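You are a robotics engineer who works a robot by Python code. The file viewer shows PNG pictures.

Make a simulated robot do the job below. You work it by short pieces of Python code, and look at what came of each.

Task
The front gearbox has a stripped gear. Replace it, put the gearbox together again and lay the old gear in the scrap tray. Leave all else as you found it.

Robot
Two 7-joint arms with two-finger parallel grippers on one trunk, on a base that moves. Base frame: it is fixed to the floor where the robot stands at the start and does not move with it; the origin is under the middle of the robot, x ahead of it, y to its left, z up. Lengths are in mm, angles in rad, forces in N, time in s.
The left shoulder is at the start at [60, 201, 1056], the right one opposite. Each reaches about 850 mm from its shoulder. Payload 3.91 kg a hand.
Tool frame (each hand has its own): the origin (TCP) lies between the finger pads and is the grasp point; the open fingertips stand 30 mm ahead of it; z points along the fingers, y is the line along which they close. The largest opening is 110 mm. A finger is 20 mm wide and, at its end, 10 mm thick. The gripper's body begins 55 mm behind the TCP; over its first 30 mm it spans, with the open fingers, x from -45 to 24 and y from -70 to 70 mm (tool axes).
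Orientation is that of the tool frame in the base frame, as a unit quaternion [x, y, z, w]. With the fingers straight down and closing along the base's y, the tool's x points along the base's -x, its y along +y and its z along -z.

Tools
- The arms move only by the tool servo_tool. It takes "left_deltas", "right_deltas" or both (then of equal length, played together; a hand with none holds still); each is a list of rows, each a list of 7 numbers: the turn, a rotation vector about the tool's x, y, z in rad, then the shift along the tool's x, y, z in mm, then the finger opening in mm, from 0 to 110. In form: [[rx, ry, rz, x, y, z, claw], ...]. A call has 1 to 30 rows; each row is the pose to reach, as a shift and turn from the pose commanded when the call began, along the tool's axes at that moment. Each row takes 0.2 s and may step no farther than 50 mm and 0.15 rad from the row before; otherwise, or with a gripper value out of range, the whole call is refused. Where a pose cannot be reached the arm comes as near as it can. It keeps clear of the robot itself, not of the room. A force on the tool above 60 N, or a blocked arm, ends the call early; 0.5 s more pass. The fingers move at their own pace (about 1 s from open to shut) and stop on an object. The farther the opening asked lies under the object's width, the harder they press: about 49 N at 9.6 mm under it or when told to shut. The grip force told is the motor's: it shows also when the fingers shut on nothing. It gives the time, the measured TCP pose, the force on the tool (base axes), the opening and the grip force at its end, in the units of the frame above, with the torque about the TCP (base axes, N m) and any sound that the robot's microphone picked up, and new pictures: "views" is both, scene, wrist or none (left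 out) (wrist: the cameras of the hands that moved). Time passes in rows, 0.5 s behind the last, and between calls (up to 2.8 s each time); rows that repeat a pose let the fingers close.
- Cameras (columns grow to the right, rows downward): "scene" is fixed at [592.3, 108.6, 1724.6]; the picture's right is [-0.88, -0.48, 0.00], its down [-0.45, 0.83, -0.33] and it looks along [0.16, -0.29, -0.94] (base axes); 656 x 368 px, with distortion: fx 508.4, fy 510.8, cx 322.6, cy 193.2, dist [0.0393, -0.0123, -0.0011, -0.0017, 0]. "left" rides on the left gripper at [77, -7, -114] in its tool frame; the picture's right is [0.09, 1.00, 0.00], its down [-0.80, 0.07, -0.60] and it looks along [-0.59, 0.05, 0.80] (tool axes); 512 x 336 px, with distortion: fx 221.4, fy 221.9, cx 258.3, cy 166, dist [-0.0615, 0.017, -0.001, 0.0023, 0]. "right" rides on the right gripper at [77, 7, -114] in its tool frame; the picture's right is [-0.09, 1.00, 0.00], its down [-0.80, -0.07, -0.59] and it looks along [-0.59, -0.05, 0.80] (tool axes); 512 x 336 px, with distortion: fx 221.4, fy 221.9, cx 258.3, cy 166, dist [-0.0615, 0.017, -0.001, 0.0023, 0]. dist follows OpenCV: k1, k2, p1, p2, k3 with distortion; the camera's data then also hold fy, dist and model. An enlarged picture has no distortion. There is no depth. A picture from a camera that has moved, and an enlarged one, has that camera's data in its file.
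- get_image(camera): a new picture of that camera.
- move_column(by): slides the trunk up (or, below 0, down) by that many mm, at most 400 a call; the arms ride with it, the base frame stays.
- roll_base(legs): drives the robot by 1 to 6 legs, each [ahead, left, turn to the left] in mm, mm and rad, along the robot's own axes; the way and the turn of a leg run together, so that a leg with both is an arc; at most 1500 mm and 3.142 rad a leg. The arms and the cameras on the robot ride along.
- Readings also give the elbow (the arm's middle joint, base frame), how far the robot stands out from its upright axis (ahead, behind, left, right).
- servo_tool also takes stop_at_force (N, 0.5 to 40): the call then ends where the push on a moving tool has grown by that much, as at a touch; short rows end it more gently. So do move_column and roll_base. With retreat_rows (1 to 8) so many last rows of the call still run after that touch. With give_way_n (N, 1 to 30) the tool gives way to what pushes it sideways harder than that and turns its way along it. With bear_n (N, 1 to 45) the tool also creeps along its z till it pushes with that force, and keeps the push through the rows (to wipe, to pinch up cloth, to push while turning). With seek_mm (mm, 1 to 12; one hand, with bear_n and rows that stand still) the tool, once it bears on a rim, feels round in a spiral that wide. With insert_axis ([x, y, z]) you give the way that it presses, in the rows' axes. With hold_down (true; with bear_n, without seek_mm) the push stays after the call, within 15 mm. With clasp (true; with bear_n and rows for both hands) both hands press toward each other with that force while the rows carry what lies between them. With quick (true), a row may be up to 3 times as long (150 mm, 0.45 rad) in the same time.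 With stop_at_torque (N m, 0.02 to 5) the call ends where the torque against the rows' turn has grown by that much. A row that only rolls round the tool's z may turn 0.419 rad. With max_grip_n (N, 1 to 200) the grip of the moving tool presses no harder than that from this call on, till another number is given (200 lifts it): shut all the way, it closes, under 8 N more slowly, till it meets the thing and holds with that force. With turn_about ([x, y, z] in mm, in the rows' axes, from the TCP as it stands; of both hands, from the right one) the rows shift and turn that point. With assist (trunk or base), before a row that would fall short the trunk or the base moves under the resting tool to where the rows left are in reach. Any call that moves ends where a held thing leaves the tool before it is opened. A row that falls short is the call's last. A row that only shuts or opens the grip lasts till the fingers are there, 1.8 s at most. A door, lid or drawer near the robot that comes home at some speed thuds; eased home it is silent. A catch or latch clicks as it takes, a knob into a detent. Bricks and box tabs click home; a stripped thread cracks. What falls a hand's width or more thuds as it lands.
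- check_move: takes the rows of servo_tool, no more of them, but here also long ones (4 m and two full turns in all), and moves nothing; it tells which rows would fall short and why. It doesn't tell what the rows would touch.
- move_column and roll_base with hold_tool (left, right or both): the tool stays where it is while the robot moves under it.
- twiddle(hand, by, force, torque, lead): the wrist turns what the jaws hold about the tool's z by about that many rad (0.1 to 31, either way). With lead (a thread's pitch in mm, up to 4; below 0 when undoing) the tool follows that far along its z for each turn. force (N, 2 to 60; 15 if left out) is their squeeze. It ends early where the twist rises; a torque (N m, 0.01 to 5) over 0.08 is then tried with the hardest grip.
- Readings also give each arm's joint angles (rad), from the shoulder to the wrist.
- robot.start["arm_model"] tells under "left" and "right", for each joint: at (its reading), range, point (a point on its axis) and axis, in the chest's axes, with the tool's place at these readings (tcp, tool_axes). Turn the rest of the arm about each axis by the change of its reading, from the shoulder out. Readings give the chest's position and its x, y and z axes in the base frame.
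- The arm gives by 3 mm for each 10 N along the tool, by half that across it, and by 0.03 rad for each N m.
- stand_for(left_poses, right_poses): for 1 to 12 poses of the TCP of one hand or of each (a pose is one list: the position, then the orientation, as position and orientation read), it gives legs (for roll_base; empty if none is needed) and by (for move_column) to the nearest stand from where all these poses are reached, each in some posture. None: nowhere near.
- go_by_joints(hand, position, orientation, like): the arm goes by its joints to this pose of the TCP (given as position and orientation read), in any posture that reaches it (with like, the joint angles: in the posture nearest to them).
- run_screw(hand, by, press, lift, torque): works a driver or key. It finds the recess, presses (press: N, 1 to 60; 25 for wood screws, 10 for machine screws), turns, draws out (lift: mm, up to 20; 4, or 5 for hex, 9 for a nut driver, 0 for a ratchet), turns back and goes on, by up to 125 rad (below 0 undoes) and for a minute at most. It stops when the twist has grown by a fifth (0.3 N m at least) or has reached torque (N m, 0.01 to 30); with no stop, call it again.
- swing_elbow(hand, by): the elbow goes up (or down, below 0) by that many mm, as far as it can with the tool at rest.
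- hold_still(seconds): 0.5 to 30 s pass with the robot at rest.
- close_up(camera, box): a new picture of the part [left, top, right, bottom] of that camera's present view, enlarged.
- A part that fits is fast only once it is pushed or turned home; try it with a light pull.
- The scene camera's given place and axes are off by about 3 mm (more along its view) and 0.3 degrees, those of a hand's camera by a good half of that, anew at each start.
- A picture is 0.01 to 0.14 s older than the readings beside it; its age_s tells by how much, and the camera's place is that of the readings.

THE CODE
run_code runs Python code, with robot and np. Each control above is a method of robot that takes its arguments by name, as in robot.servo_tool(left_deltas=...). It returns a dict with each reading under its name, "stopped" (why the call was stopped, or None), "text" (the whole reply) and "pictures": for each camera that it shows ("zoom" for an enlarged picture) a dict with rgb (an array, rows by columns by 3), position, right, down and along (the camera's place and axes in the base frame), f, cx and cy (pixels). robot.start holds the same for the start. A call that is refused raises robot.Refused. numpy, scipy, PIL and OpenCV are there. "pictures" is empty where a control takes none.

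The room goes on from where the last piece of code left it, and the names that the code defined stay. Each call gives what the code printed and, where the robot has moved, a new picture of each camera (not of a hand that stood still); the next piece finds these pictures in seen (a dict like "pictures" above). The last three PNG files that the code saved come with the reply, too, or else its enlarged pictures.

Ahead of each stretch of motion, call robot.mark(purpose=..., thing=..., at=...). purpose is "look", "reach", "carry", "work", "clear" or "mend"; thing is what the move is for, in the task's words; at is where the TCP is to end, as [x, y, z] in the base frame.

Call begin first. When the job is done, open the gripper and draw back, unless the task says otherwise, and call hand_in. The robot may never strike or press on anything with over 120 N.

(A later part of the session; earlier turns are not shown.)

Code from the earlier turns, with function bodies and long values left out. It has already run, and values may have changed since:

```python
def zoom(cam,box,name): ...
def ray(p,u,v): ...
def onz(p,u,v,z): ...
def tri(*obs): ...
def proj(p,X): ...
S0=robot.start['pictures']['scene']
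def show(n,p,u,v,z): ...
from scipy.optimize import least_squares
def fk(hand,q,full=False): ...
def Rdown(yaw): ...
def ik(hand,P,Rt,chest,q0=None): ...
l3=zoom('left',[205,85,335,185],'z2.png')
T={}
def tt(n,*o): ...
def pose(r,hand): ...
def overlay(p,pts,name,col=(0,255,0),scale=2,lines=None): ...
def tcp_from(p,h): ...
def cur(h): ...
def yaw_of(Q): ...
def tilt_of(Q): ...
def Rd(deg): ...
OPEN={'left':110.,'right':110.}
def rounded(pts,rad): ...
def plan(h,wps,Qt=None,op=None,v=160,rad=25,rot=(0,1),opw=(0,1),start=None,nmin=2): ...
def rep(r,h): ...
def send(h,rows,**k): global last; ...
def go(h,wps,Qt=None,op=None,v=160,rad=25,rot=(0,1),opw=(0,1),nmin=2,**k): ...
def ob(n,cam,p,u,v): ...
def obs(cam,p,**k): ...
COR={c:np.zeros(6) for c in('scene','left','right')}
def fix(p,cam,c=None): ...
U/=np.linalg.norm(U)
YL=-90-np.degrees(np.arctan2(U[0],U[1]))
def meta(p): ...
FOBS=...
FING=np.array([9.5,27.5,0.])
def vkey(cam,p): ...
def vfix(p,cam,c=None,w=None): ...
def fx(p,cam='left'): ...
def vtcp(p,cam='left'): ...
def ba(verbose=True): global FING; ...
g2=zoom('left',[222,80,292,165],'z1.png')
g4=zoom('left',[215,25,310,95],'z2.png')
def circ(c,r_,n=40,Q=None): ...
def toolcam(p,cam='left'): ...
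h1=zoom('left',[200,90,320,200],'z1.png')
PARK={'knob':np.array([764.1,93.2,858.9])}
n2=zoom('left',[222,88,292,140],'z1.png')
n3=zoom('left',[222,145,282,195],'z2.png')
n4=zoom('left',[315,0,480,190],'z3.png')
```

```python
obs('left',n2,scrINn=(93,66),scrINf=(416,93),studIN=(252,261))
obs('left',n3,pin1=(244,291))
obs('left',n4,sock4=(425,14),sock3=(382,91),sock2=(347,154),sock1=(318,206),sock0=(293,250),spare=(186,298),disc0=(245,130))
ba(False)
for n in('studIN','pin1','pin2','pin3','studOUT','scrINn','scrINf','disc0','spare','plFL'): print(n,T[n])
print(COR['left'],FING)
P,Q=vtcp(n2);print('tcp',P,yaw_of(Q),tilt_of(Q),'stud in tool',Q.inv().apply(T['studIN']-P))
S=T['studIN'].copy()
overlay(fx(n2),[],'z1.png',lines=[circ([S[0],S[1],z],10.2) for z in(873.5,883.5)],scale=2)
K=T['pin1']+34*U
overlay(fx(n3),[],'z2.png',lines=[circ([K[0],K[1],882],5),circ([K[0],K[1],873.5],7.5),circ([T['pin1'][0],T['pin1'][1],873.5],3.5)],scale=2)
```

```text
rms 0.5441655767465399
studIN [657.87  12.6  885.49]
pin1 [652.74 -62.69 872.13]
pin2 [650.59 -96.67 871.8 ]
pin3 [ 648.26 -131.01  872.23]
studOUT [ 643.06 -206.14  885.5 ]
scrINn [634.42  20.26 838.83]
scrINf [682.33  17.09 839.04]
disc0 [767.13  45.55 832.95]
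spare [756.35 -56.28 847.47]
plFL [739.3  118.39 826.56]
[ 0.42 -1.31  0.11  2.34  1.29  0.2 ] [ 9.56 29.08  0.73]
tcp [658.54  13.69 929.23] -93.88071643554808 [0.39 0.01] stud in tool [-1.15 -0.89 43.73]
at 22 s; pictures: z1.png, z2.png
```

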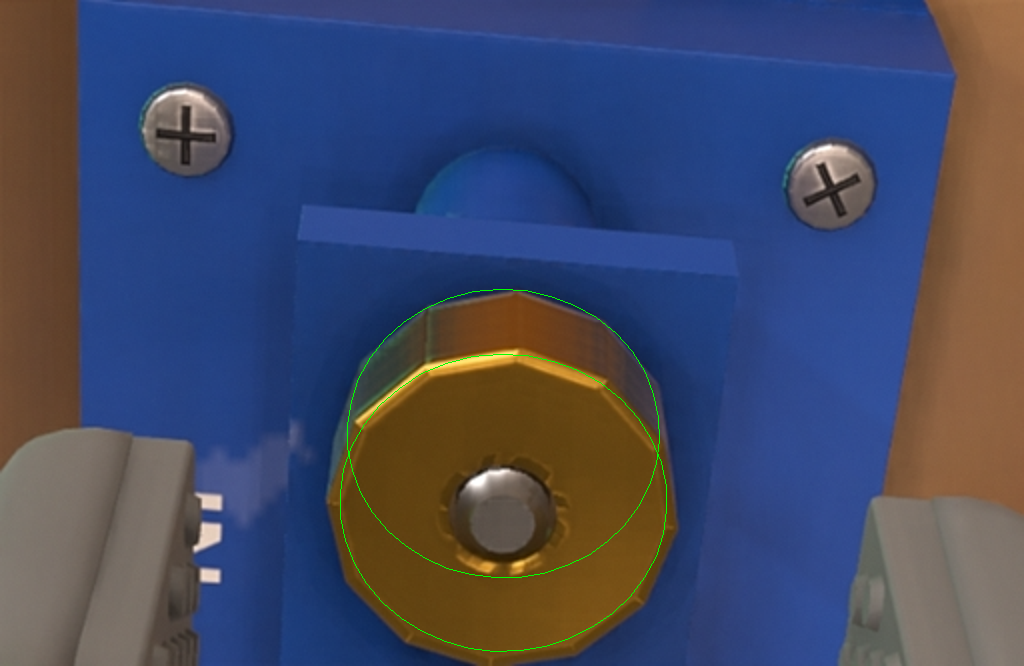

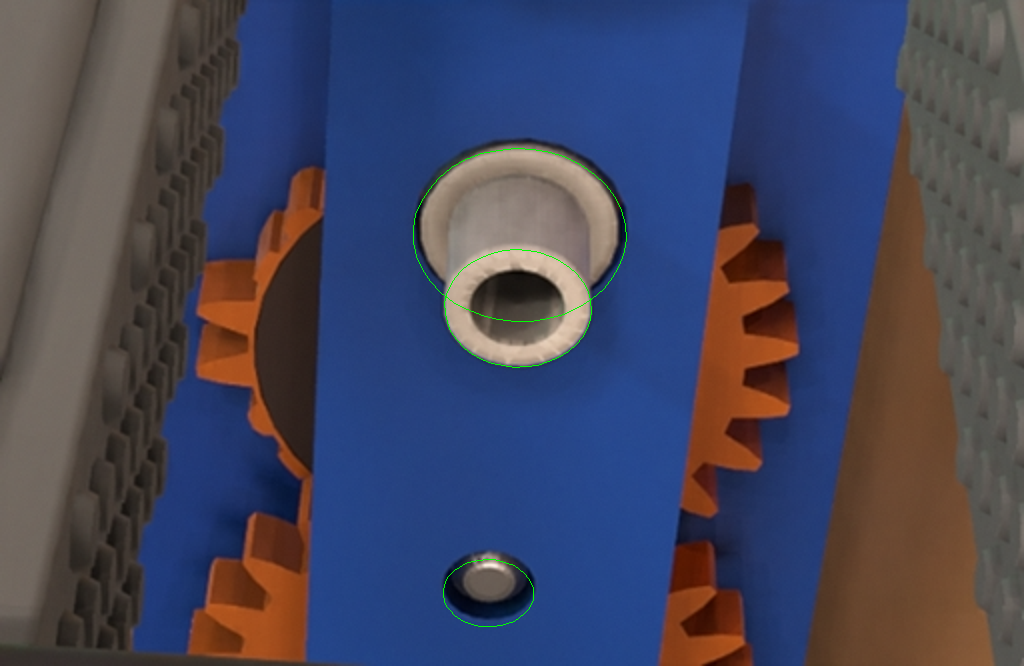

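```python
def gov(h,pic,wps,Qt=None,op=None,v=100,rad=15,rot=(0,1),opw=(0,1),nmin=2,**k):
    # move from the pose fitted on that picture
    return send(h,plan(h,wps,Qt,op,v,rad,rot,opw,start=vtcp(pic,h),nmin=nmin),**k)
robot.mark(purpose='reach',thing='IN nut',at=[657.9,12.6,904.7])
r=gov('left',n2,[[657.87,12.6,904.7]],YL-15,30,v=60)
robot.mark(purpose='work',thing='IN nut',at=[657.9,12.6,906])
r=robot.twiddle(hand='left',by=-6.28,force=25,torque=0.6,lead=-1.0);print(r['text'])
P,Q=cur('left');print(P,yaw_of(Q),tilt_of(Q))
n5=zoom('left',[205,90,315,180],'z1.png')
```

```text
left t 23.7 stop None F [0.1, -0.5, -0.2] T [-0.04, 0.01, 0.0] open 30.0 grip 0.1
   > left joints allow a turn about the tool's z of: [2.269, -5.585]
   tcp [655.75  11.23 904.92] yaw -108.61 tilt [-0.3  -0.02] read [655.6, 10.4, 905.1]
t: 46.1
left_position: [655.5, 12.8, 906.3]
left_orientation: [-0.584, 0.811, 0.004, -0.004]
left_wrist_force: [0.7, 0.8, 0.0]
left_mean force: [0.37, 0.36, -0.06]
left_torque: [-0.01, 0.01, 0.01]
left_opening: 32.7
left_finger_force: 0.0
left_joint angles: [-0.756, 0.637, -0.618, 2.016, 0.019, 0.672, 1.459]
left_elbow: [468.4, 50.2, 1360.5]
right_position: [667.0, -296.4, 977.6]
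right_orientation: [0.002, 1.0, 0.0, 0.0]
right_wrist_force: [0.0, -0.8, 0.3]
right_mean force: [0.07, 0.14, -0.16]
right_torque: [0.02, -0.03, 0.05]
right_opening: 110.0
right_finger_force: 0.0
right_joint angles: [-0.138, 0.342, 0.042, 1.943, -0.438, 0.969, 0.449]
right_elbow: [432.0, -404.2, 1359.7]
trunk travel left (down, up): [-499.0, 91.0]
robot x, y, heading: [266.2, -111.4, -0.001]
stands out: [460.0, 287.0, 299.0, 363.0]
chest position: [263.8, -111.9, 1054.7]
chest axes: [[1.0, -0.0039, -0.0017], [0.0039, 1.0, 0.0004], [0.0017, -0.0004, 1.0]]
fingers rolled: -6.283
strokes: 3
[657.78  12.21 907.51] 71.50243620425995 [-0.62  0.07]
z1.png (333, 512, 3) {'position': array([ 641. ,  -63. , 1021.6]), 'right': array([-0.97,  0.23,  0.01]), 'down': array([0.19, 0.78, 0.59]), 'along': array([ 0.13,  0.58, -0.8 ]), 'f': 812.6, 'cx': 250.1, 'cy': 281.3, 'age_s': 0.019}
at 46 s; pictures: scene, left, z1.png
```

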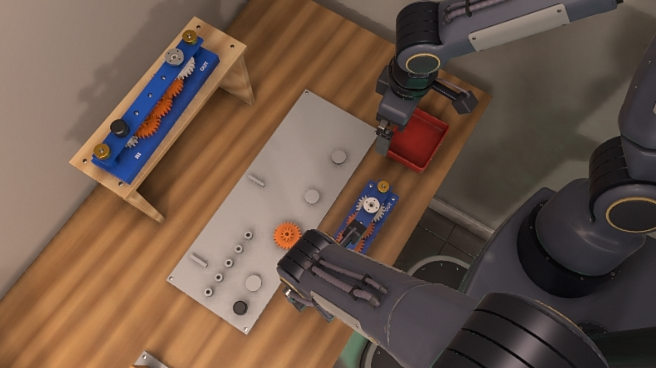

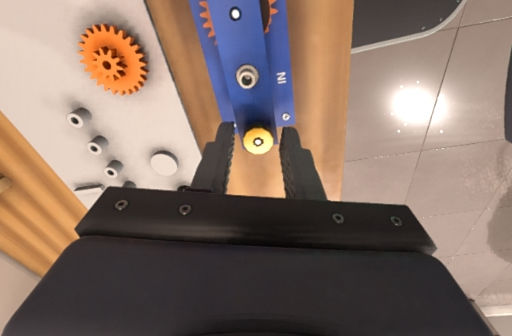

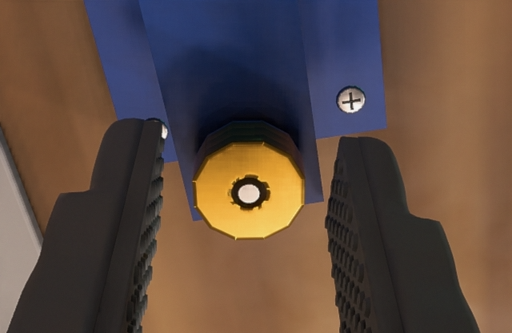

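```python
n6=zoom('left',[228,105,298,162],'z1.png')
n7=zoom('left',[195,0,295,100],'z2.png')
n8=zoom('left',[55,15,190,185],'z3.png')
```

```text
z1.png (333, 512, 3) {'position': array([ 641. ,  -63. , 1021.6]), 'right': array([-0.97,  0.23,  0.01]), 'down': array([0.19, 0.78, 0.59]), 'along': array([ 0.13,  0.58, -0.8 ]), 'f': 1290.0, 'cx': 228.6, 'cy': 356.1, 'age_s': 0.019}
z2.png (333, 512, 3) {'position': array([ 641. ,  -63. , 1021.6]), 'right': array([-0.97,  0.23,  0.01]), 'down': array([0.19, 0.78, 0.59]), 'along': array([ 0.13,  0.58, -0.8 ]), 'f': 700.9, 'cx': 300.9, 'cy': 542.1, 'age_s': 0.019}
z3.png (333, 512, 3) {'position': array([ 641. ,  -63. , 1021.6]), 'right': array([-0.97,  0.23,  0.01]), 'down': array([0.19, 0.78, 0.59]), 'along': array([ 0.13,  0.58, -0.8 ]), 'f': 410.5, 'cx': 519.7, 'cy': 295.3, 'age_s': 0.019}
at 46 s; pictures: z1.png, z2.png, z3.png
```

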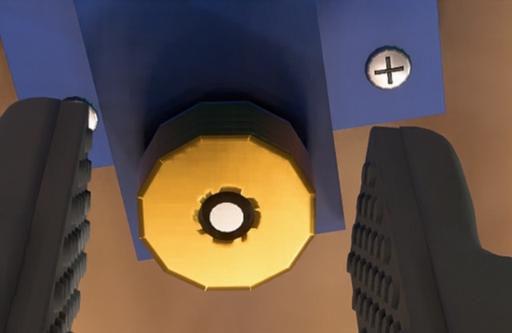

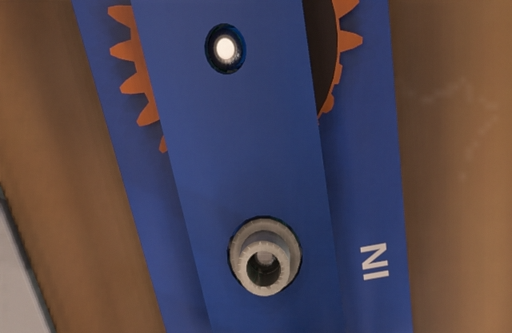

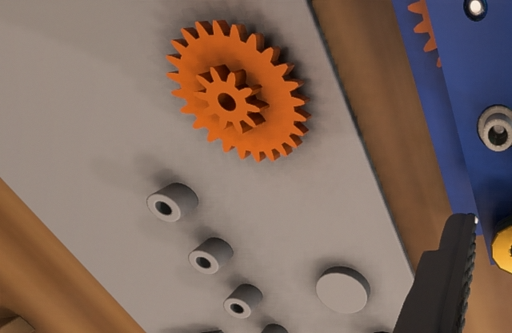

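```python
obs('left',n6,studIN=(226.5,216.5),scrINn=(388,69))
obs('left',n7,pin1=(225,48),spig=(263,268.5))
obs('left',n3,spig=(259,153.5))
obs('left',n8,spare=(227,101),sock0=(163,208),sock1=(203,262),sock2=(236,308),disc0=(342,293))
ba(False)
for n in('studIN','spig','pin1','pin2','pin3','studOUT','scrINn','scrINf','disc0','spare'): print(n,T[n])
print(COR['left'],FING)
P,Q=vtcp(n6);print('tcp',P,yaw_of(Q),tilt_of(Q),'stud in tool',Q.inv().apply(T['studIN']-P))
def fit_level(p,pts,c,z0):
    # height at which the picked rim points form a circle about the known axis c
    s=least_squares(lambda x:[np.linalg.norm((onz(p,u,v,x[0])-c)[:2])-x[1] for u,v in pts],[z0,10]);return s.x,s.fun
print('before',fit_level(fx(n2),[(259,176),(214,184),(178,212),(165,250),(172,289),(205,321),(288,326),(322,301),(338,263),(331,223),(303,191)],T['studIN'],884))
print('after',fit_level(fx(n6),[(138,197),(141,237),(166,272),(206,290),(251,289),(291,268),(315,233),(314,193),(289,158),(247,136),(201,136),(160,160)],T['studIN'],884))
```

```text
rms 0.5378858480886762
studIN [657.73  12.49 885.97]
spig [654.93 -28.71 882.24]
pin1 [652.64 -62.92 872.14]
pin2 [650.47 -96.87 871.75]
pin3 [ 648.13 -131.22  872.2 ]
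studOUT [ 642.92 -206.36  885.53]
scrINn [634.29  20.1  839.11]
scrINf [682.16  16.92 839.24]
disc0 [767.    45.35 832.78]
spare [756.21 -56.49 847.3 ]
[ 0.47 -1.18  0.35  2.98  0.95 -0.04] [ 9.53 28.98  0.66]
tcp [658.39  12.84 906.41] 71.55115782584785 [-0.59  0.04] stud in tool [ 0.49  0.31 20.45]
before (array([884.98,  10.76]), array([ 0.01, -0.07,  0.02, -0.05,  0.13, -0.05, -0.05,  0.01,  0.01,  0.  ,  0.03]))
after (array([885.99,  10.75]), array([-0.02, -0.12, -0.01,  0.  ,  0.03,  0.01,  0.14,  0.  , -0.2 ,  0.02,  0.18, -0.03]))
at 46 s; pictures: none, as the robot has not moved
```

```python
r=robot.twiddle(hand='left',by=-31,force=15,lead=-1.0);last=r;rep(r,'left')
P,Q=cur('left');print(P,yaw_of(Q),tilt_of(Q))
n5=zoom('left',[215,95,305,175],'z1.png')
```

```text
left t 117.3 stop None F [0.0, 0.9, -0.6] T [-0.03, -0.01, 0.01] open 32.1 grip 0.0
   > fingers rolled: -17.802
   > strokes: 7
[657.63  12.71 910.86] -166.97441683383758 [-0.54 -0.15]
z1.png (333, 512, 3) {'position': array([ 732.1,   36.9, 1024.1]), 'right': array([ 0.31, -0.95, -0.  ]), 'down': array([-0.76, -0.25,  0.6 ]), 'along': array([-0.57, -0.19, -0.8 ]), 'f': 916.2, 'cx': 249.2, 'cy': 295.3, 'age_s': 0.022}
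at 117 s; pictures: scene, left, z1.png
```

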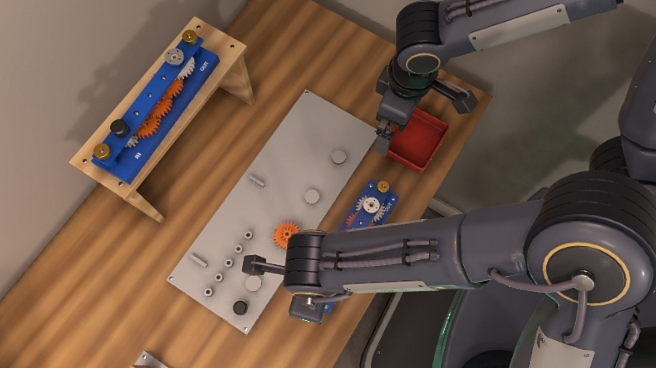

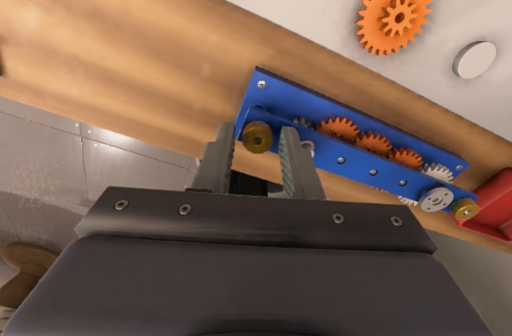

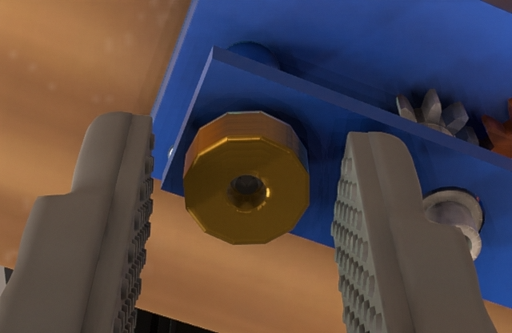

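```python
print(r['text'][-300:]);print(r['left_joint angles'])
m1=zoom('left',[305,105,405,185],'z1.png')
m2=zoom('left',[385,135,490,230],'z2.png')
m3=zoom('left',[240,0,500,110],'z3.png')
ML=seen['left']
```

```text
, 1359.7]
trunk travel left (down, up): [-499.0, 91.0]
robot x, y, heading: [266.2, -111.4, -0.001]
stands out: [495.0, 287.0, 295.0, 364.0]
chest position: [263.7, -112.2, 1054.6]
chest axes: [[1.0, -0.0039, -0.0016], [0.0039, 1.0, 0.0006], [0.0016, -0.0006, 1.0]]
fingers rolled: -17.802
strokes: 7
[-1.131, 0.969, -1.201, 2.016, 0.733, 0.864, 2.955]
z1.png (333, 512, 3) {'position': array([ 732.1,   36.9, 1024.1]), 'right': array([ 0.31, -0.95, -0.  ]), 'down': array([-0.76, -0.25,  0.6 ]), 'along': array([-0.57, -0.19, -0.8 ]), 'f': 901.5, 'cx': -144.8, 'cy': 253.5, 'age_s': 0.022}
z2.png (333, 512, 3) {'position': array([ 732.1,   36.9, 1024.1]), 'right': array([ 0.31, -0.95, -0.  ]), 'down': array([-0.76, -0.25,  0.6 ]), 'along': array([-0.57, -0.19, -0.8 ]), 'f': 741.7, 'cx': -365.4, 'cy': 107.3, 'age_s': 0.022}
z3.png (333, 512, 3) {'position': array([ 732.1,   36.9, 1024.1]), 'right': array([ 0.31, -0.95, -0.  ]), 'down': array([-0.76, -0.25,  0.6 ]), 'along': array([-0.57, -0.19, -0.8 ]), 'f': 416.3, 'cx': 36.0, 'cy': 342.5, 'age_s': 0.022}
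at 117 s; pictures: z1.png, z2.png, z3.png
```

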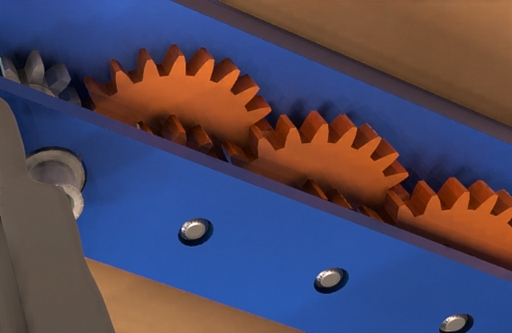

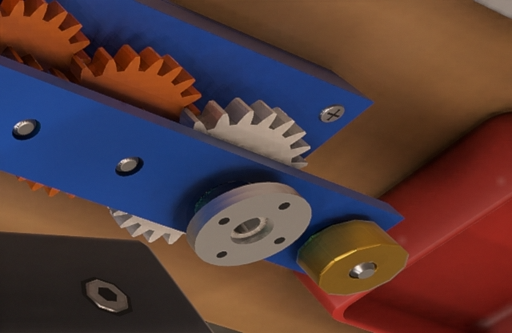

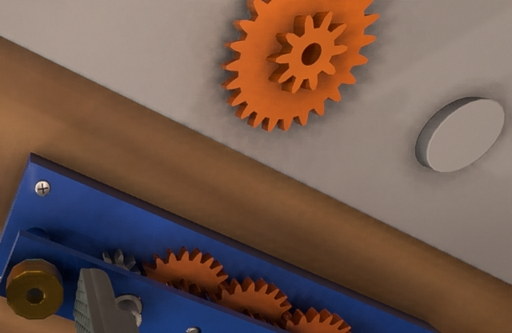

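```python
r=robot.twiddle(hand='left',by=-31,force=15,lead=-1.0);last=r;rep(r,'left')
P,Q=cur('left');print(P,yaw_of(Q),tilt_of(Q),r['left_joint angles'])
n5=zoom('left',[215,95,305,175],'z1.png')
```

```text
left t 133.5 stop it has come off its thread and is still held F [0.4, 0.5, -0.2] T [0.0, -0.05, -0.01] open 20.2 grip 12.6
   > fingers rolled: -3.142
   > strokes: 2
   > stopped: it has come off its thread and is still held
[656.95  13.04 915.25] -166.63231034561952 [-0.65 -0.47] [-1.173, 1.038, -1.293, 2.012, 0.824, 0.944, 2.885]
z1.png (333, 512, 3) {'position': array([ 731.5,   38.3, 1028.2]), 'right': array([ 0.32, -0.95,  0.  ]), 'down': array([-0.76, -0.25,  0.61]), 'along': array([-0.57, -0.19, -0.8 ]), 'f': 916.2, 'cx': 249.2, 'cy': 295.3, 'age_s': 0.036}
at 134 s; pictures: scene, left, z1.png
```

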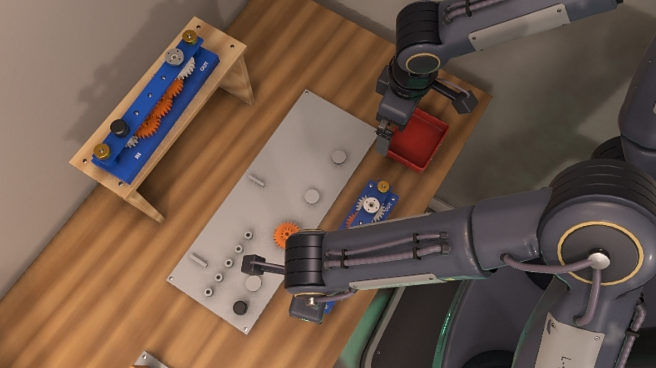

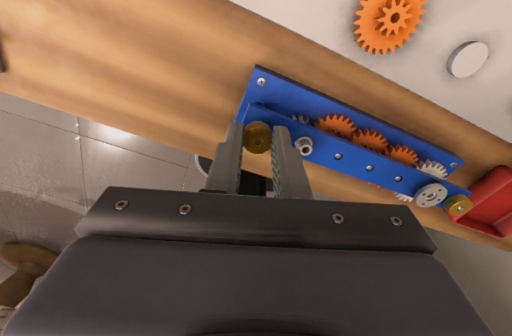

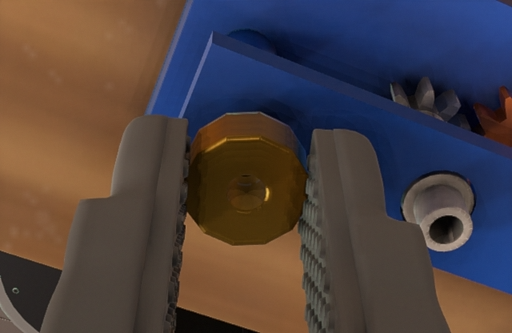

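```python
obs('left',m1,pin1=(195,230.5),pin2=(330,279))
obs('left',m2,pin2=(25,127),pin3=(127,164),studOUT=(363,271),scrOUTf=(333,114),flh3=(284,206),flh4=(224,221),flh1=(222,254),flh2=(280,241))
obs('left',m3,spare=(311,54),disc2=(466,135),scrINf=(42,188))
NUT_IN_HAND=n5
def plan(h,wps,Qt=None,op=None,v=160,rad=25,rot=(0,1),opw=(0,1),start=None,nmin=2,sense=0):
    P0,Q0=start or cur(h)
    Qt=Q0 if Qt is None else (Rd(Qt) if np.isscalar(Qt) else Qt)
    path=rounded([P0]+list(wps),rad);s=np.r_[0,np.cumsum(np.linalg.norm(np.diff(path,axis=0),axis=1))]
    rv=(Q0.inv()*Qt).as_rotvec();o0=OPEN[h];o1=o0 if op is None else op
    if sense and np.sign(rv[2])!=sense: rv=rv-2*np.pi*rv/np.linalg.norm(rv)
    n=max(nmin,int(np.ceil(1.3*s[-1]/(v*0.2))));n=min(n,30)
    while True:
        t=np.arange(1,n+1)/n;f=0.4*t+0.6*(0.5-0.5*np.cos(np.pi*t))
        t0,t1=np.interp(rot,np.r_[0,f],np.r_[0,t])
        rows=[]
        for ti,fi in zip(t,f):
            X=np.array([np.interp(fi*s[-1],s,path[:,k]) for k in range(3)])
            a=np.clip((ti-t0)/(t1-t0),0,1);a=0.8*a+0.2*(0.5-0.5*np.cos(np.pi*a));b=np.clip((fi-opw[0])/(opw[1]-opw[0]),0,1)
            rows.append(np.r_[rv*a,Q0.inv().apply(X-P0),(o0+(o1-o0)*b) if abs(o1-o0)>25 else (o1 if b>0 else o0)])
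        rows=np.array(rows);d=np.diff(np.vstack([np.zeros(7),rows]),axis=0)
        if (np.linalg.norm(d[:,:3],axis=1).max()<0.148 and np.linalg.norm(d[:,3:6],axis=1).max()<48) or n>=30: break
        n+=1
    return rows
def go(h,wps,Qt=None,op=None,v=160,rad=25,rot=(0,1),opw=(0,1),nmin=2,sense=0,pic=None,**k):
    return send(h,plan(h,wps,Qt,op,v,rad,rot,opw,start=None if pic is None else vtcp(pic,h),nmin=nmin,sense=sense),**k)
OPEN['left']=0.
robot.mark(purpose='carry',thing='IN nut',at=[760,-5,859])
P,Q=cur('left')
r=go('left',[[P[0],P[1],950],[760,-5,940],[760,-5,867]],YL+180,rad=22,rot=(0.08,0.8),max_grip_n=20)
print(r['left_joint angles'])
h1=zoom('left',[200,90,320,200],'z1.png')
```

```text
left t 138.6 stop None F [0.4, 0.5, 0.0] T [-0.02, -0.01, -0.04] open 19.8 grip 19.0
   > left joints allow a turn about the tool's z of: [5.411, -2.094]
   tcp [760.38  -4.18 868.23] yaw 86.11 tilt [-0.16 -0.13] read [758.7, -5.5, 868.4]
[-0.737, 1.002, -0.791, 1.637, 0.426, 0.805, 1.4]
z1.png (333, 512, 3) {'position': array([762.2, -81.1, 982.4]), 'right': array([-1.  , -0.02,  0.  ]), 'down': array([-0.01,  0.81,  0.59]), 'along': array([-0.01,  0.59, -0.81]), 'f': 664.9, 'cx': 251.2, 'cy': 230.1, 'age_s': 0.022}
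at 139 s; pictures: scene, left, z1.png
```

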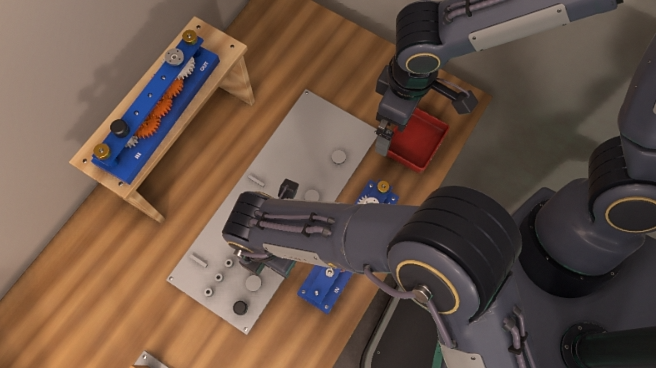

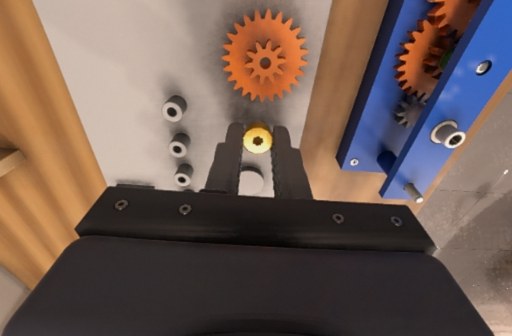

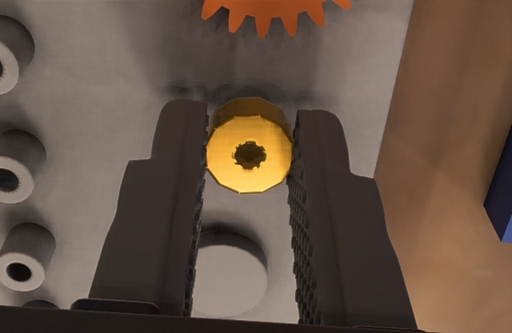

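```python
r=send('left',[[0,0,0,0,0,z,0] for z in (3,6,8,10,12,14)],stop_at_force=3)
s1=zoom('left',[385,0,512,110],'z1.png')
s2=zoom('left',[215,0,320,110],'z2.png')
s3=zoom('left',[335,80,500,215],'z3.png')
```

```text
left t 140.1 stop stopped in row 5 (left hand): the force on the tool changed by as much as was asked; the commanded pose now lies on the row's line, as far along as the tool got F [0.2, -0.3, -0.1] T [-0.01, 0.02, 0.01] open 19.8 grip 18.7
   > left joints allow a turn about the tool's z of: [5.411, -2.094]
   > stopped in row 5 (left hand): the force on the tool changed by as much as was asked; the commanded pose now lies on the row's line, as far along as the tool got
   tcp [760.28  -6.12 861.07] yaw 86.16 tilt [-0.17 -0.1 ] read [758.4, -6.7, 861.2]
z1.png (333, 512, 3) {'position': array([762.2, -83.1, 975.2]), 'right': array([-1.  , -0.02,  0.  ]), 'down': array([-0.01,  0.8 ,  0.59]), 'along': array([-0.01,  0.59, -0.81]), 'f': 631.4, 'cx': -287.6, 'cy': 494.9, 'age_s': 0.029}
z2.png (333, 512, 3) {'position': array([762.2, -83.1, 975.2]), 'right': array([-1.  , -0.02,  0.  ]), 'down': array([-0.01,  0.8 ,  0.59]), 'along': array([-0.01,  0.59, -0.81]), 'f': 641.6, 'cx': 229.3, 'cy': 495.2, 'age_s': 0.029}
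z3.png (333, 512, 3) {'position': array([762.2, -83.1, 975.2]), 'right': array([-1.  , -0.02,  0.  ]), 'down': array([-0.01,  0.8 ,  0.59]), 'along': array([-0.01,  0.59, -0.81]), 'f': 521.4, 'cx': -132.8, 'cy': 211.2, 'age_s': 0.029}
at 140 s; pictures: scene, left, z1.png, z2.png, z3.png
```

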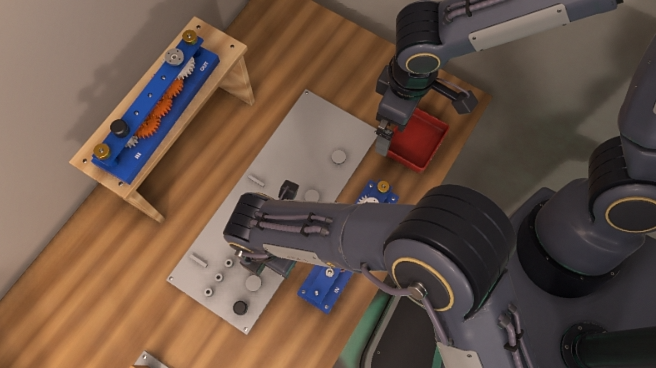

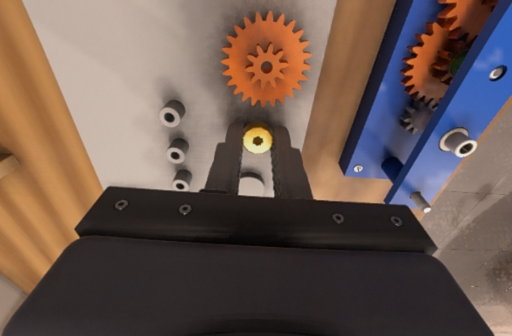

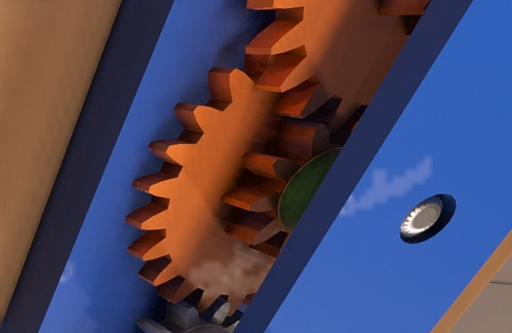

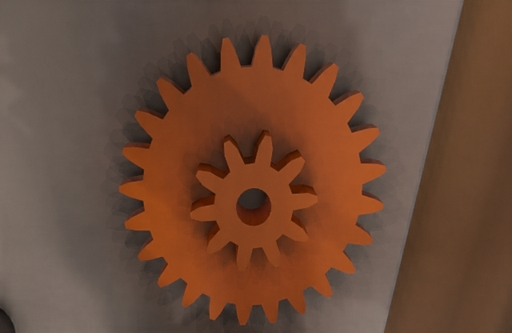

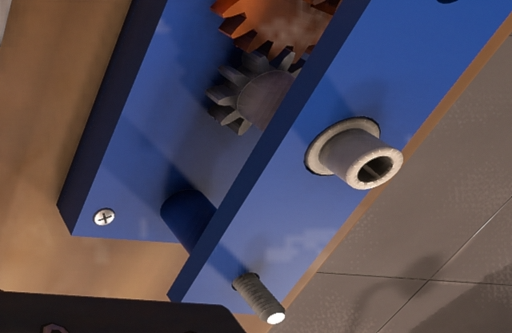

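```python
obs('left',s1,pin1=(426,216));obs('left',s2,spare=(253,207));obs('left',s3,scrINf=(104,217),studIN=(276,318),spig=(377,169))
PARK['nutIN']=np.array([760.3,-6,861.])
robot.mark(purpose='clear',thing='IN nut',at=[715,70,990])
r=send('left',[[0,0,0,0,0,0,32]])
P,Q=cur('left')
r=go('left',[[P[0],P[1],950],[715,70,990]],YL,32,rad=40,rot=(0.1,1),sense=1)
print(r['left_joint angles'],r['left_elbow'])
W1=robot.get_image(camera='left')['pictures']['left']
YR=YL+180
FL=(T['flh1']+T['flh2']+T['flh3']+T['flh4'])/4;print(FL)
robot.mark(purpose='reach',thing='output flange',at=[FL[0],FL[1],940])
r=go('right',[[FL[0],FL[1],975],[FL[0],FL[1],940]],YR,44,rad=30)
print(r['right_joint angles'],r['right_elbow'])
f1=zoom('right',[215,45,305,115],'z1.png')
f2=zoom('right',[210,100,305,195],'z2.png')
f3=zoom('right',[0,0,200,200],'z3.png')
```

```text
left t 140.8 stop None F [0.7, -0.1, -0.3] T [-0.02, -0.01, 0.01] open 31.8 grip 0.3
   > left joints allow a turn about the tool's z of: [5.411, -2.094]
   tcp [760.34  -4.25 860.39] yaw 86.21 tilt [-0.17 -0.01] read [759.4, -5.8, 860.4]
left t 147.0 stop None F [-0.5, 0.3, -0.2] T [-0.02, 0.02, 0.04] open 31.8 grip 0.0
   > left joints allow a turn about the tool's z of: [1.92, -5.411]
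   tcp [713.43  70.73 989.6 ] yaw -93.96 tilt [ 0.17 -0.15] read [712.7, 69.7, 989.8]
[-0.3, 0.431, -0.171, 1.77, -0.323, 1.016, -1.314] [458.2, 157.5, 1356.3]
[ 645.89 -165.2   884.2 ]
right t 150.5 stop None F [0.3, -0.3, -0.8] T [0.02, -0.02, -0.02] open 44.0 grip 0.1
   > right joints allow a turn about the tool's z of: [4.887, -2.793]
   tcp [ 645.16 -164.55  940.06] yaw 86.11 tilt [ 0.02 -0.41] read [645.3, -165.1, 940.3]
[-0.211, 0.59, 0.356, 1.951, -0.642, 0.932, -0.513] [506.5, -371.6, 1330.4]
z1.png (333, 512, 3) {'position': array([ 633.2, -240. , 1054.6]), 'right': array([-0.99,  0.15, -0.  ]), 'down': array([0.12, 0.8 , 0.59]), 'along': array([ 0.09,  0.58, -0.81]), 'f': 1023.2, 'cx': 249.0, 'cy': 568.3, 'age_s': 0.023}
z2.png (333, 512, 3) {'position': array([ 633.2, -240. , 1054.6]), 'right': array([-0.99,  0.15, -0.  ]), 'down': array([0.12, 0.8 , 0.59]), 'along': array([ 0.09,  0.58, -0.81]), 'f': 771.7, 'cx': 259.1, 'cy': 231.3, 'age_s': 0.023}
z3.png (333, 512, 3) {'position': array([ 633.2, -240. , 1054.6]), 'right': array([-0.99,  0.15, -0.  ]), 'down': array([0.12, 0.8 , 0.59]), 'along': array([ 0.09,  0.58, -0.81]), 'f': 348.0, 'cx': 440.5, 'cy': 275.3, 'age_s': 0.023}
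at 151 s; pictures: scene, right, left, z1.png, z2.png, z3.png
```

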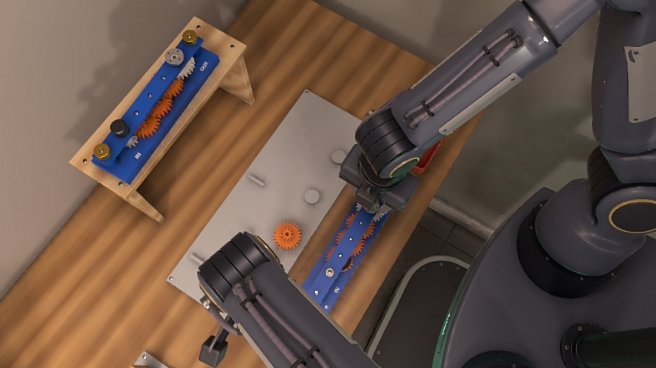

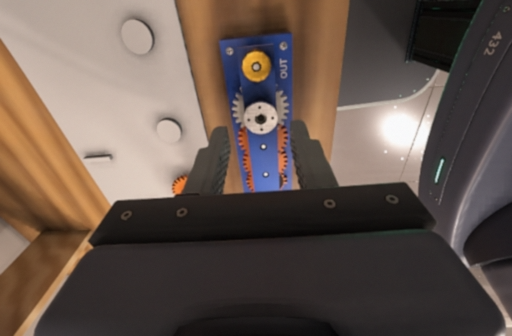

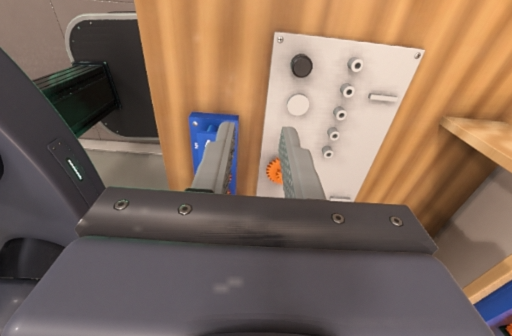

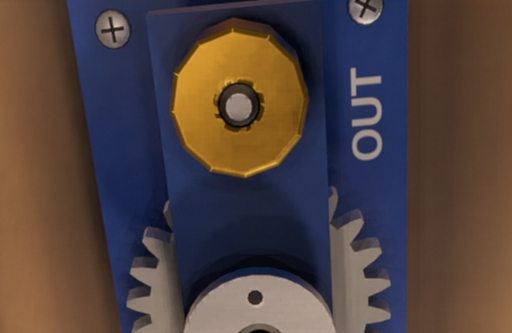

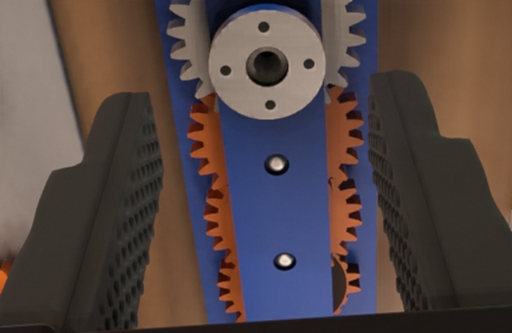

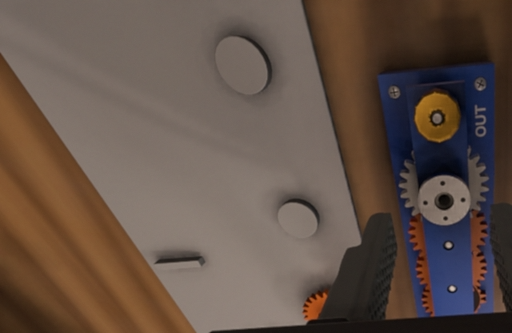

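```python
obs('right',f1,studOUT=(238,107),scrOUTf=(113,30),flh2=(255,297))
obs('right',f2,flh2=(264,27),flh1=(309,64),flh4=(270,104),flh3=(225,70),pin3=(276,163),pin2=(285,260))
obs('right',f3,disc3=(241,66),disc2=(297,220),scrOUTn=(481,84))
obs('left',W1,plFL=(280.3,39.3),plscrew=(417.7,55.7),disc0=(298,105),scrINn=(195.5,123))
FOBS+=[('right',meta(f2),148,93,1,-1,44),('right',meta(f2),371,74,1,1,44)]
f4=zoom('right',[195,118,240,185],'z1.png');f5=zoom('right',[280,113,325,180],'z2.png')
ba()
FL=(T['flh1']+T['flh2']+T['flh3']+T['flh4'])/4
P,Q=vtcp(f2,'right');print('tcp',P,yaw_of(Q),tilt_of(Q),'flange',FL,Q.inv().apply(FL-P))
```

```text
z1.png (333, 512, 3) {'position': array([ 633.2, -240. , 1054.6]), 'right': array([-0.99,  0.15, -0.  ]), 'down': array([0.12, 0.8 , 0.59]), 'along': array([ 0.09,  0.58, -0.81]), 'f': 1093.8, 'cx': 459.1, 'cy': 238.4, 'age_s': 0.023}
z2.png (333, 512, 3) {'position': array([ 633.2, -240. , 1054.6]), 'right': array([-0.99,  0.15, -0.  ]), 'down': array([0.12, 0.8 , 0.59]), 'along': array([ 0.09,  0.58, -0.81]), 'f': 1096.6, 'cx': 35.9, 'cy': 263.3, 'age_s': 0.023}
scene [-0.59  0.5  -8.58 -4.02 -0.3   1.31] sd [1.61 1.7  1.65 1.86 1.8  1.44]
left [ 0.58 -1.41  0.28  1.39  0.22  0.72] sd [0.23 0.6  0.81 1.22 1.27 1.23]
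right [-0.43 -0.59 -1.43 -0.13 -1.81 -1.14] sd [0.36 0.65 0.96 1.9  1.94 1.87]
finger [ 9.53 28.95  0.67] [0.12 0.99 0.14] [-0.77 -0.08 -0.76  0.29 -0.25 -0.14  0.08 -0.45  0.58  0.26 -0.24 -0.55  1.05  0.46  0.87  0.11  0.2  -0.64 -0.1   0.38]
left [ 360.    84.5 1181.1] [-0.22 -0.09 -0.36  0.05  0.99 -0.24]
left [ 624.1  -27.  1180.7] [-0.21 -0.99 -0.06  1.04  0.87  0.13]
left [ 641.   -63.  1021.6] [ 0.33  0.45 -1.27 -0.73 -0.99  1.04]
left [ 651.4   47.8 1017.2] [0.01 0.58 1.23 0.02 1.19 0.07]
left [ 653.6   46.5 1076.6] [-0.74 -0.32 -0.34  0.23  1.16  0.38]
left [ 654.5   49.5 1058.1] [-0.69  1.05 -0.54 -0.27 -0.8   0.01]
left [ 657.3   91.5 1043.1] [-1.22 -0.6   0.29  1.33 -1.91 -0.41]
left [ 711.7  148.2 1103.4] [ 0.94 -0.39  0.63 -0.62 -0.19  1.86]
left [ 732.1   36.9 1024.1] [ 0.06 -0.26 -0.57 -0.59  1.77 -2.45]
left [762.2 -83.1 975.2] [-0.24  0.35 -0.35  0.88 -0.03 -1.29]
left [762.8 169.8 973.3] [ 0.35 -0.51  0.15  0.1  -0.58 -0.19]
right [ 591.7 -289.6 1091.9] [ 0.38  0.74  0.14 -1.17 -0.67 -0.1 ]
right [ 633.2 -240.  1054.6] [ 1.27 -0.2   0.73 -0.45 -0.52  0.57]
disc0 [766.88  45.19 832.66] [0.41 0.39 1.14]
disc2 [ 754.26 -144.48  832.64] [0.43 0.48 1.18]
disc3 [ 747.53 -239.07  832.87] [0.56 0.6  1.38]
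flh1 [ 635.41 -164.74  884.04] [0.37 0.42 1.06]
flh2 [ 644.66 -175.48  884.28] [0.37 0.43 1.06]
flh3 [ 655.38 -166.15  884.16] [0.36 0.42 1.06]
flh4 [ 646.15 -155.5   884.04] [0.36 0.41 1.06]
knob [654.82 -28.92 889.33] [0.31 0.34 1.13]
pin1 [652.3  -63.11 871.95] [0.31 0.32 1.05]
pin2 [650.07 -97.15 871.82] [0.33 0.35 1.05]
pin3 [ 647.74 -131.33  871.81] [0.34 0.38 1.06]
plFL [739.1  118.12 826.28] [0.45 0.47 1.26]
plscrew [900.79 107.01 825.87] [0.66 0.54 1.22]
scrINf [681.97  16.77 838.75] [0.32 0.32 1.1 ]
scrINn [634.03  20.04 838.81] [0.32 0.32 1.09]
scrOUTf [ 666.   -214.26  839.04] [0.41 0.49 1.12]
scrOUTn [ 618.12 -211.16  838.81] [0.42 0.5  1.14]
sock0 [818.13 -23.44 840.24] [0.46 0.39 1.12]
sock1 [820.4    6.35 840.11] [0.47 0.4  1.13]
sock2 [822.45  36.12 839.99] [0.48 0.41 1.13]
sock3 [824.49  66.03 839.95] [0.49 0.43 1.14]
sock4 [826.23  96.11 840.21] [0.56 0.46 1.23]
spare [755.95 -56.68 847.17] [0.36 0.35 1.09]
spig [654.58 -28.89 882.1 ] [0.31 0.32 1.05]
studIN [657.5   12.41 885.53] [0.3  0.31 1.05]
studOUT [ 642.46 -206.59  885.08] [0.4  0.47 1.07]
rms 0.5953408927001931
tcp [ 646.44 -164.75  940.79] 86.14557145896619 [ 0.05 -0.44] flange [ 645.4  -165.47  884.13] [ 0.36  1.06 56.66]
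at 151 s; pictures: z1.png, z2.png
```

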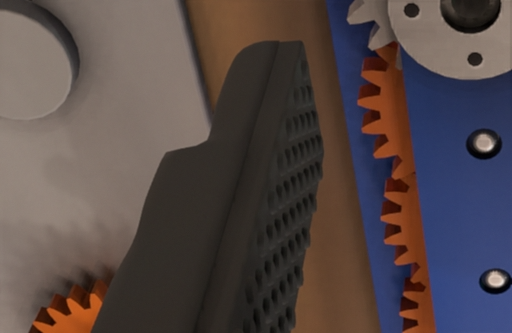

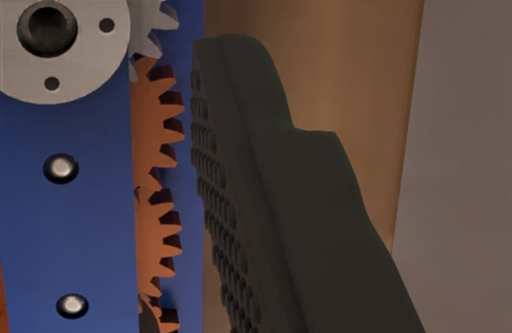

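```python
FOBS+=[('right',meta(f4),302,42,1,-1,44),('right',meta(f5),194,40,1,1,44)]
robot.mark(purpose='reach',thing='output flange',at=[FL[0],FL[1],905.5])
r=go('right',[[FL[0],FL[1],905.5]],YR,40,v=70,pic=f2)
f6=zoom('right',[205,95,315,185],'z1.png')
r=send('right',[[0,0,0,0,0,0,0]],max_grip_n=30)
f7=zoom('right',[205,95,315,185],'z2.png')
```

```text
right t 151.7 stop None F [-0.2, 0.1, -0.5] T [-0.01, 0.0, 0.0] open 39.9 grip 0.1
   > right joints allow a turn about the tool's z of: [5.061, -2.793]
   tcp [ 644.5  -165.99  904.45] yaw 86.12 tilt [0.09 0.32] read [644.9, -164.6, 903.4]
z1.png (333, 512, 3) {'position': array([ 632.4, -242.9, 1018. ]), 'right': array([-0.99,  0.15, -0.  ]), 'down': array([0.12, 0.79, 0.6 ]), 'along': array([ 0.09,  0.59, -0.8 ]), 'f': 813.4, 'cx': 250.3, 'cy': 262.5, 'age_s': 0.026}
right t 152.9 stop None F [-0.3, 1.3, 0.0] T [0.02, 0.02, 0.0] open 27.0 grip 27.1
   > right joints allow a turn about the tool's z of: [5.061, -2.793]
   tcp [ 644.89 -165.81  905.14] yaw 86.16 tilt [-0.18  0.36] read [644.7, -164.6, 903.9]
z2.png (333, 512, 3) {'position': array([ 633.4, -242.8, 1018.7]), 'right': array([-0.99,  0.15,  0.  ]), 'down': array([0.13, 0.79, 0.6 ]), 'along': array([ 0.09,  0.59, -0.8 ]), 'f': 813.4, 'cx': 250.3, 'cy': 262.5, 'age_s': 0.028}
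at 153 s; pictures: scene, right, z1.png, z2.png
```

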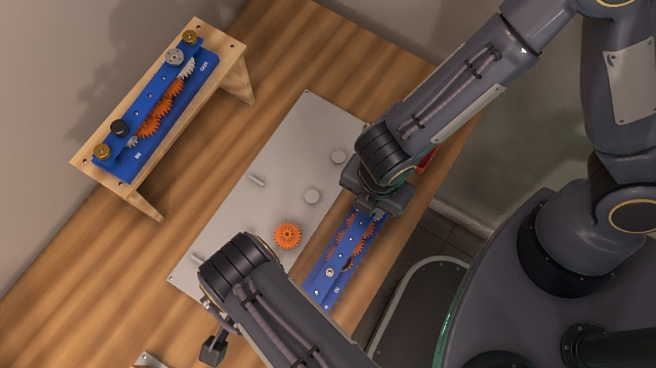

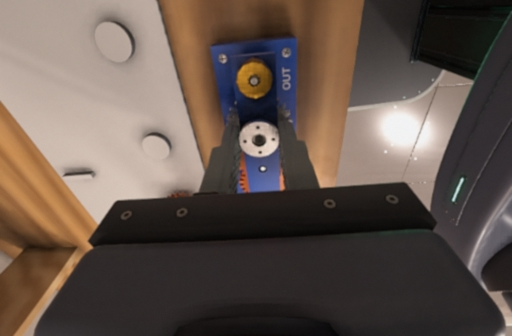

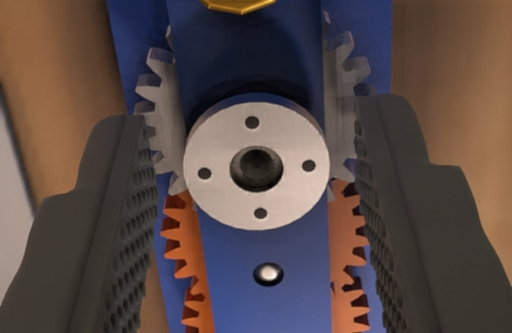

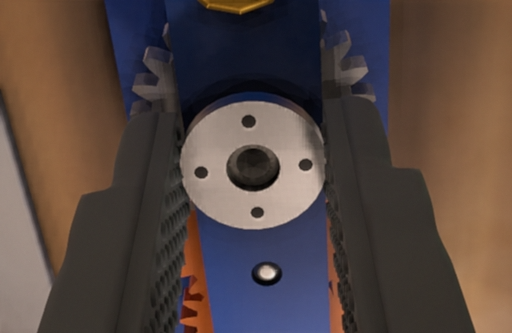

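```python
obs('right',f6,flh2=(252,122),flh1=(309,165),flh4=(260,213),flh3=(204,173),pin3=(267,272))
FLANGE_IN_HAND=f7
robot.mark(purpose='work',thing='output flange',at=[FL[0],FL[1],927])
r=send('right',[[0,0,0,0,0,-z,0] for z in (1.5,3,5,7,10,14,18,22)],stop_at_force=20)
f8=zoom('right',[205,80,315,170],'z1.png')
```

```text
right t 154.9 stop None F [-0.8, 0.0, 0.5] T [0.02, 0.01, 0.02] open 27.0 grip 27.5
   > right joints allow a turn about the tool's z of: [5.061, -2.793]
   > heard: pop
   tcp [ 644.03 -166.08  928.74] yaw 86.16 tilt [-0.12  0.27] read [643.2, -165.2, 926.9]
z1.png (333, 512, 3) {'position': array([ 632.4, -242.9, 1042.4]), 'right': array([-0.99,  0.15,  0.  ]), 'down': array([0.12, 0.79, 0.6 ]), 'along': array([ 0.09,  0.59, -0.8 ]), 'f': 811.1, 'cx': 250.1, 'cy': 317.9, 'age_s': 0.032}
at 155 s; pictures: scene, right, z1.png
```

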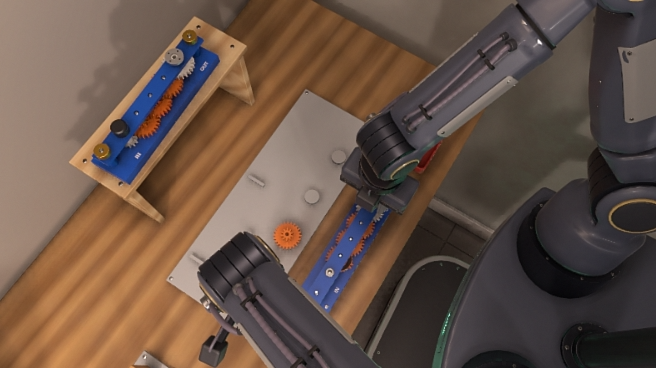

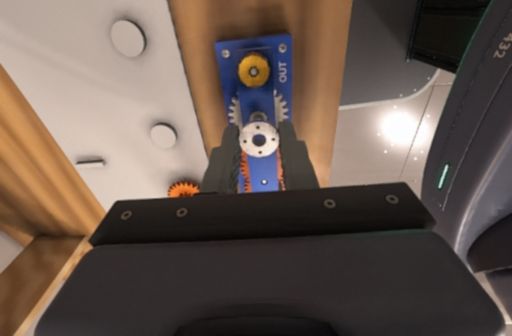

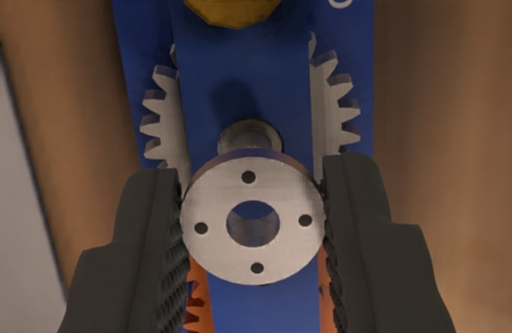

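```python
robot.mark(purpose='carry',thing='output flange',at=[755,-297,857])
r=go('right',[[680,-200,935],[755,-297,915],[755,-297,865]],YR,rad=40)
r=send('right',[[0,0,0,0,0,z,0] for z in (3,6,8,10,12,14)],stop_at_force=3)
h1=zoom('right',[200,90,320,200],'z1.png')
```

```text
right t 157.7 stop None F [0.1, 0.0, -0.5] T [0.04, 0.02, -0.02] open 27.0 grip 27.4
   > right joints allow a turn about the tool's z of: [5.236, -2.269]
   tcp [ 758.39 -296.6   864.97] yaw 86.22 tilt [0.31 0.15] read [757.5, -296.0, 863.6]
right t 159.1 stop stopped in row 4 (right hand): the force on the tool changed by as much as was asked; the commanded pose now lies on the row's line, as far along as the tool got F [-1.0, 0.1, 0.1] T [0.02, 0.0, 0.0] open 27.0 grip 27.3
   > right joints allow a turn about the tool's z of: [5.236, -2.269]
   > stopped in row 4 (right hand): the force on the tool changed by as much as was asked; the commanded pose now lies on the row's line, as far along as the tool got
   tcp [ 755.79 -296.81  858.32] yaw 86.12 tilt [0.19 0.21] read [755.5, -297.9, 856.8]
z1.png (333, 512, 3) {'position': array([ 743.5, -373.5,  972. ]), 'right': array([-0.99,  0.15, -0.  ]), 'down': array([0.12, 0.79, 0.6 ]), 'along': array([ 0.09,  0.59, -0.8 ]), 'f': 664.9, 'cx': 251.2, 'cy': 230.1, 'age_s': 0.02}
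at 159 s; pictures: scene, right, z1.png
```

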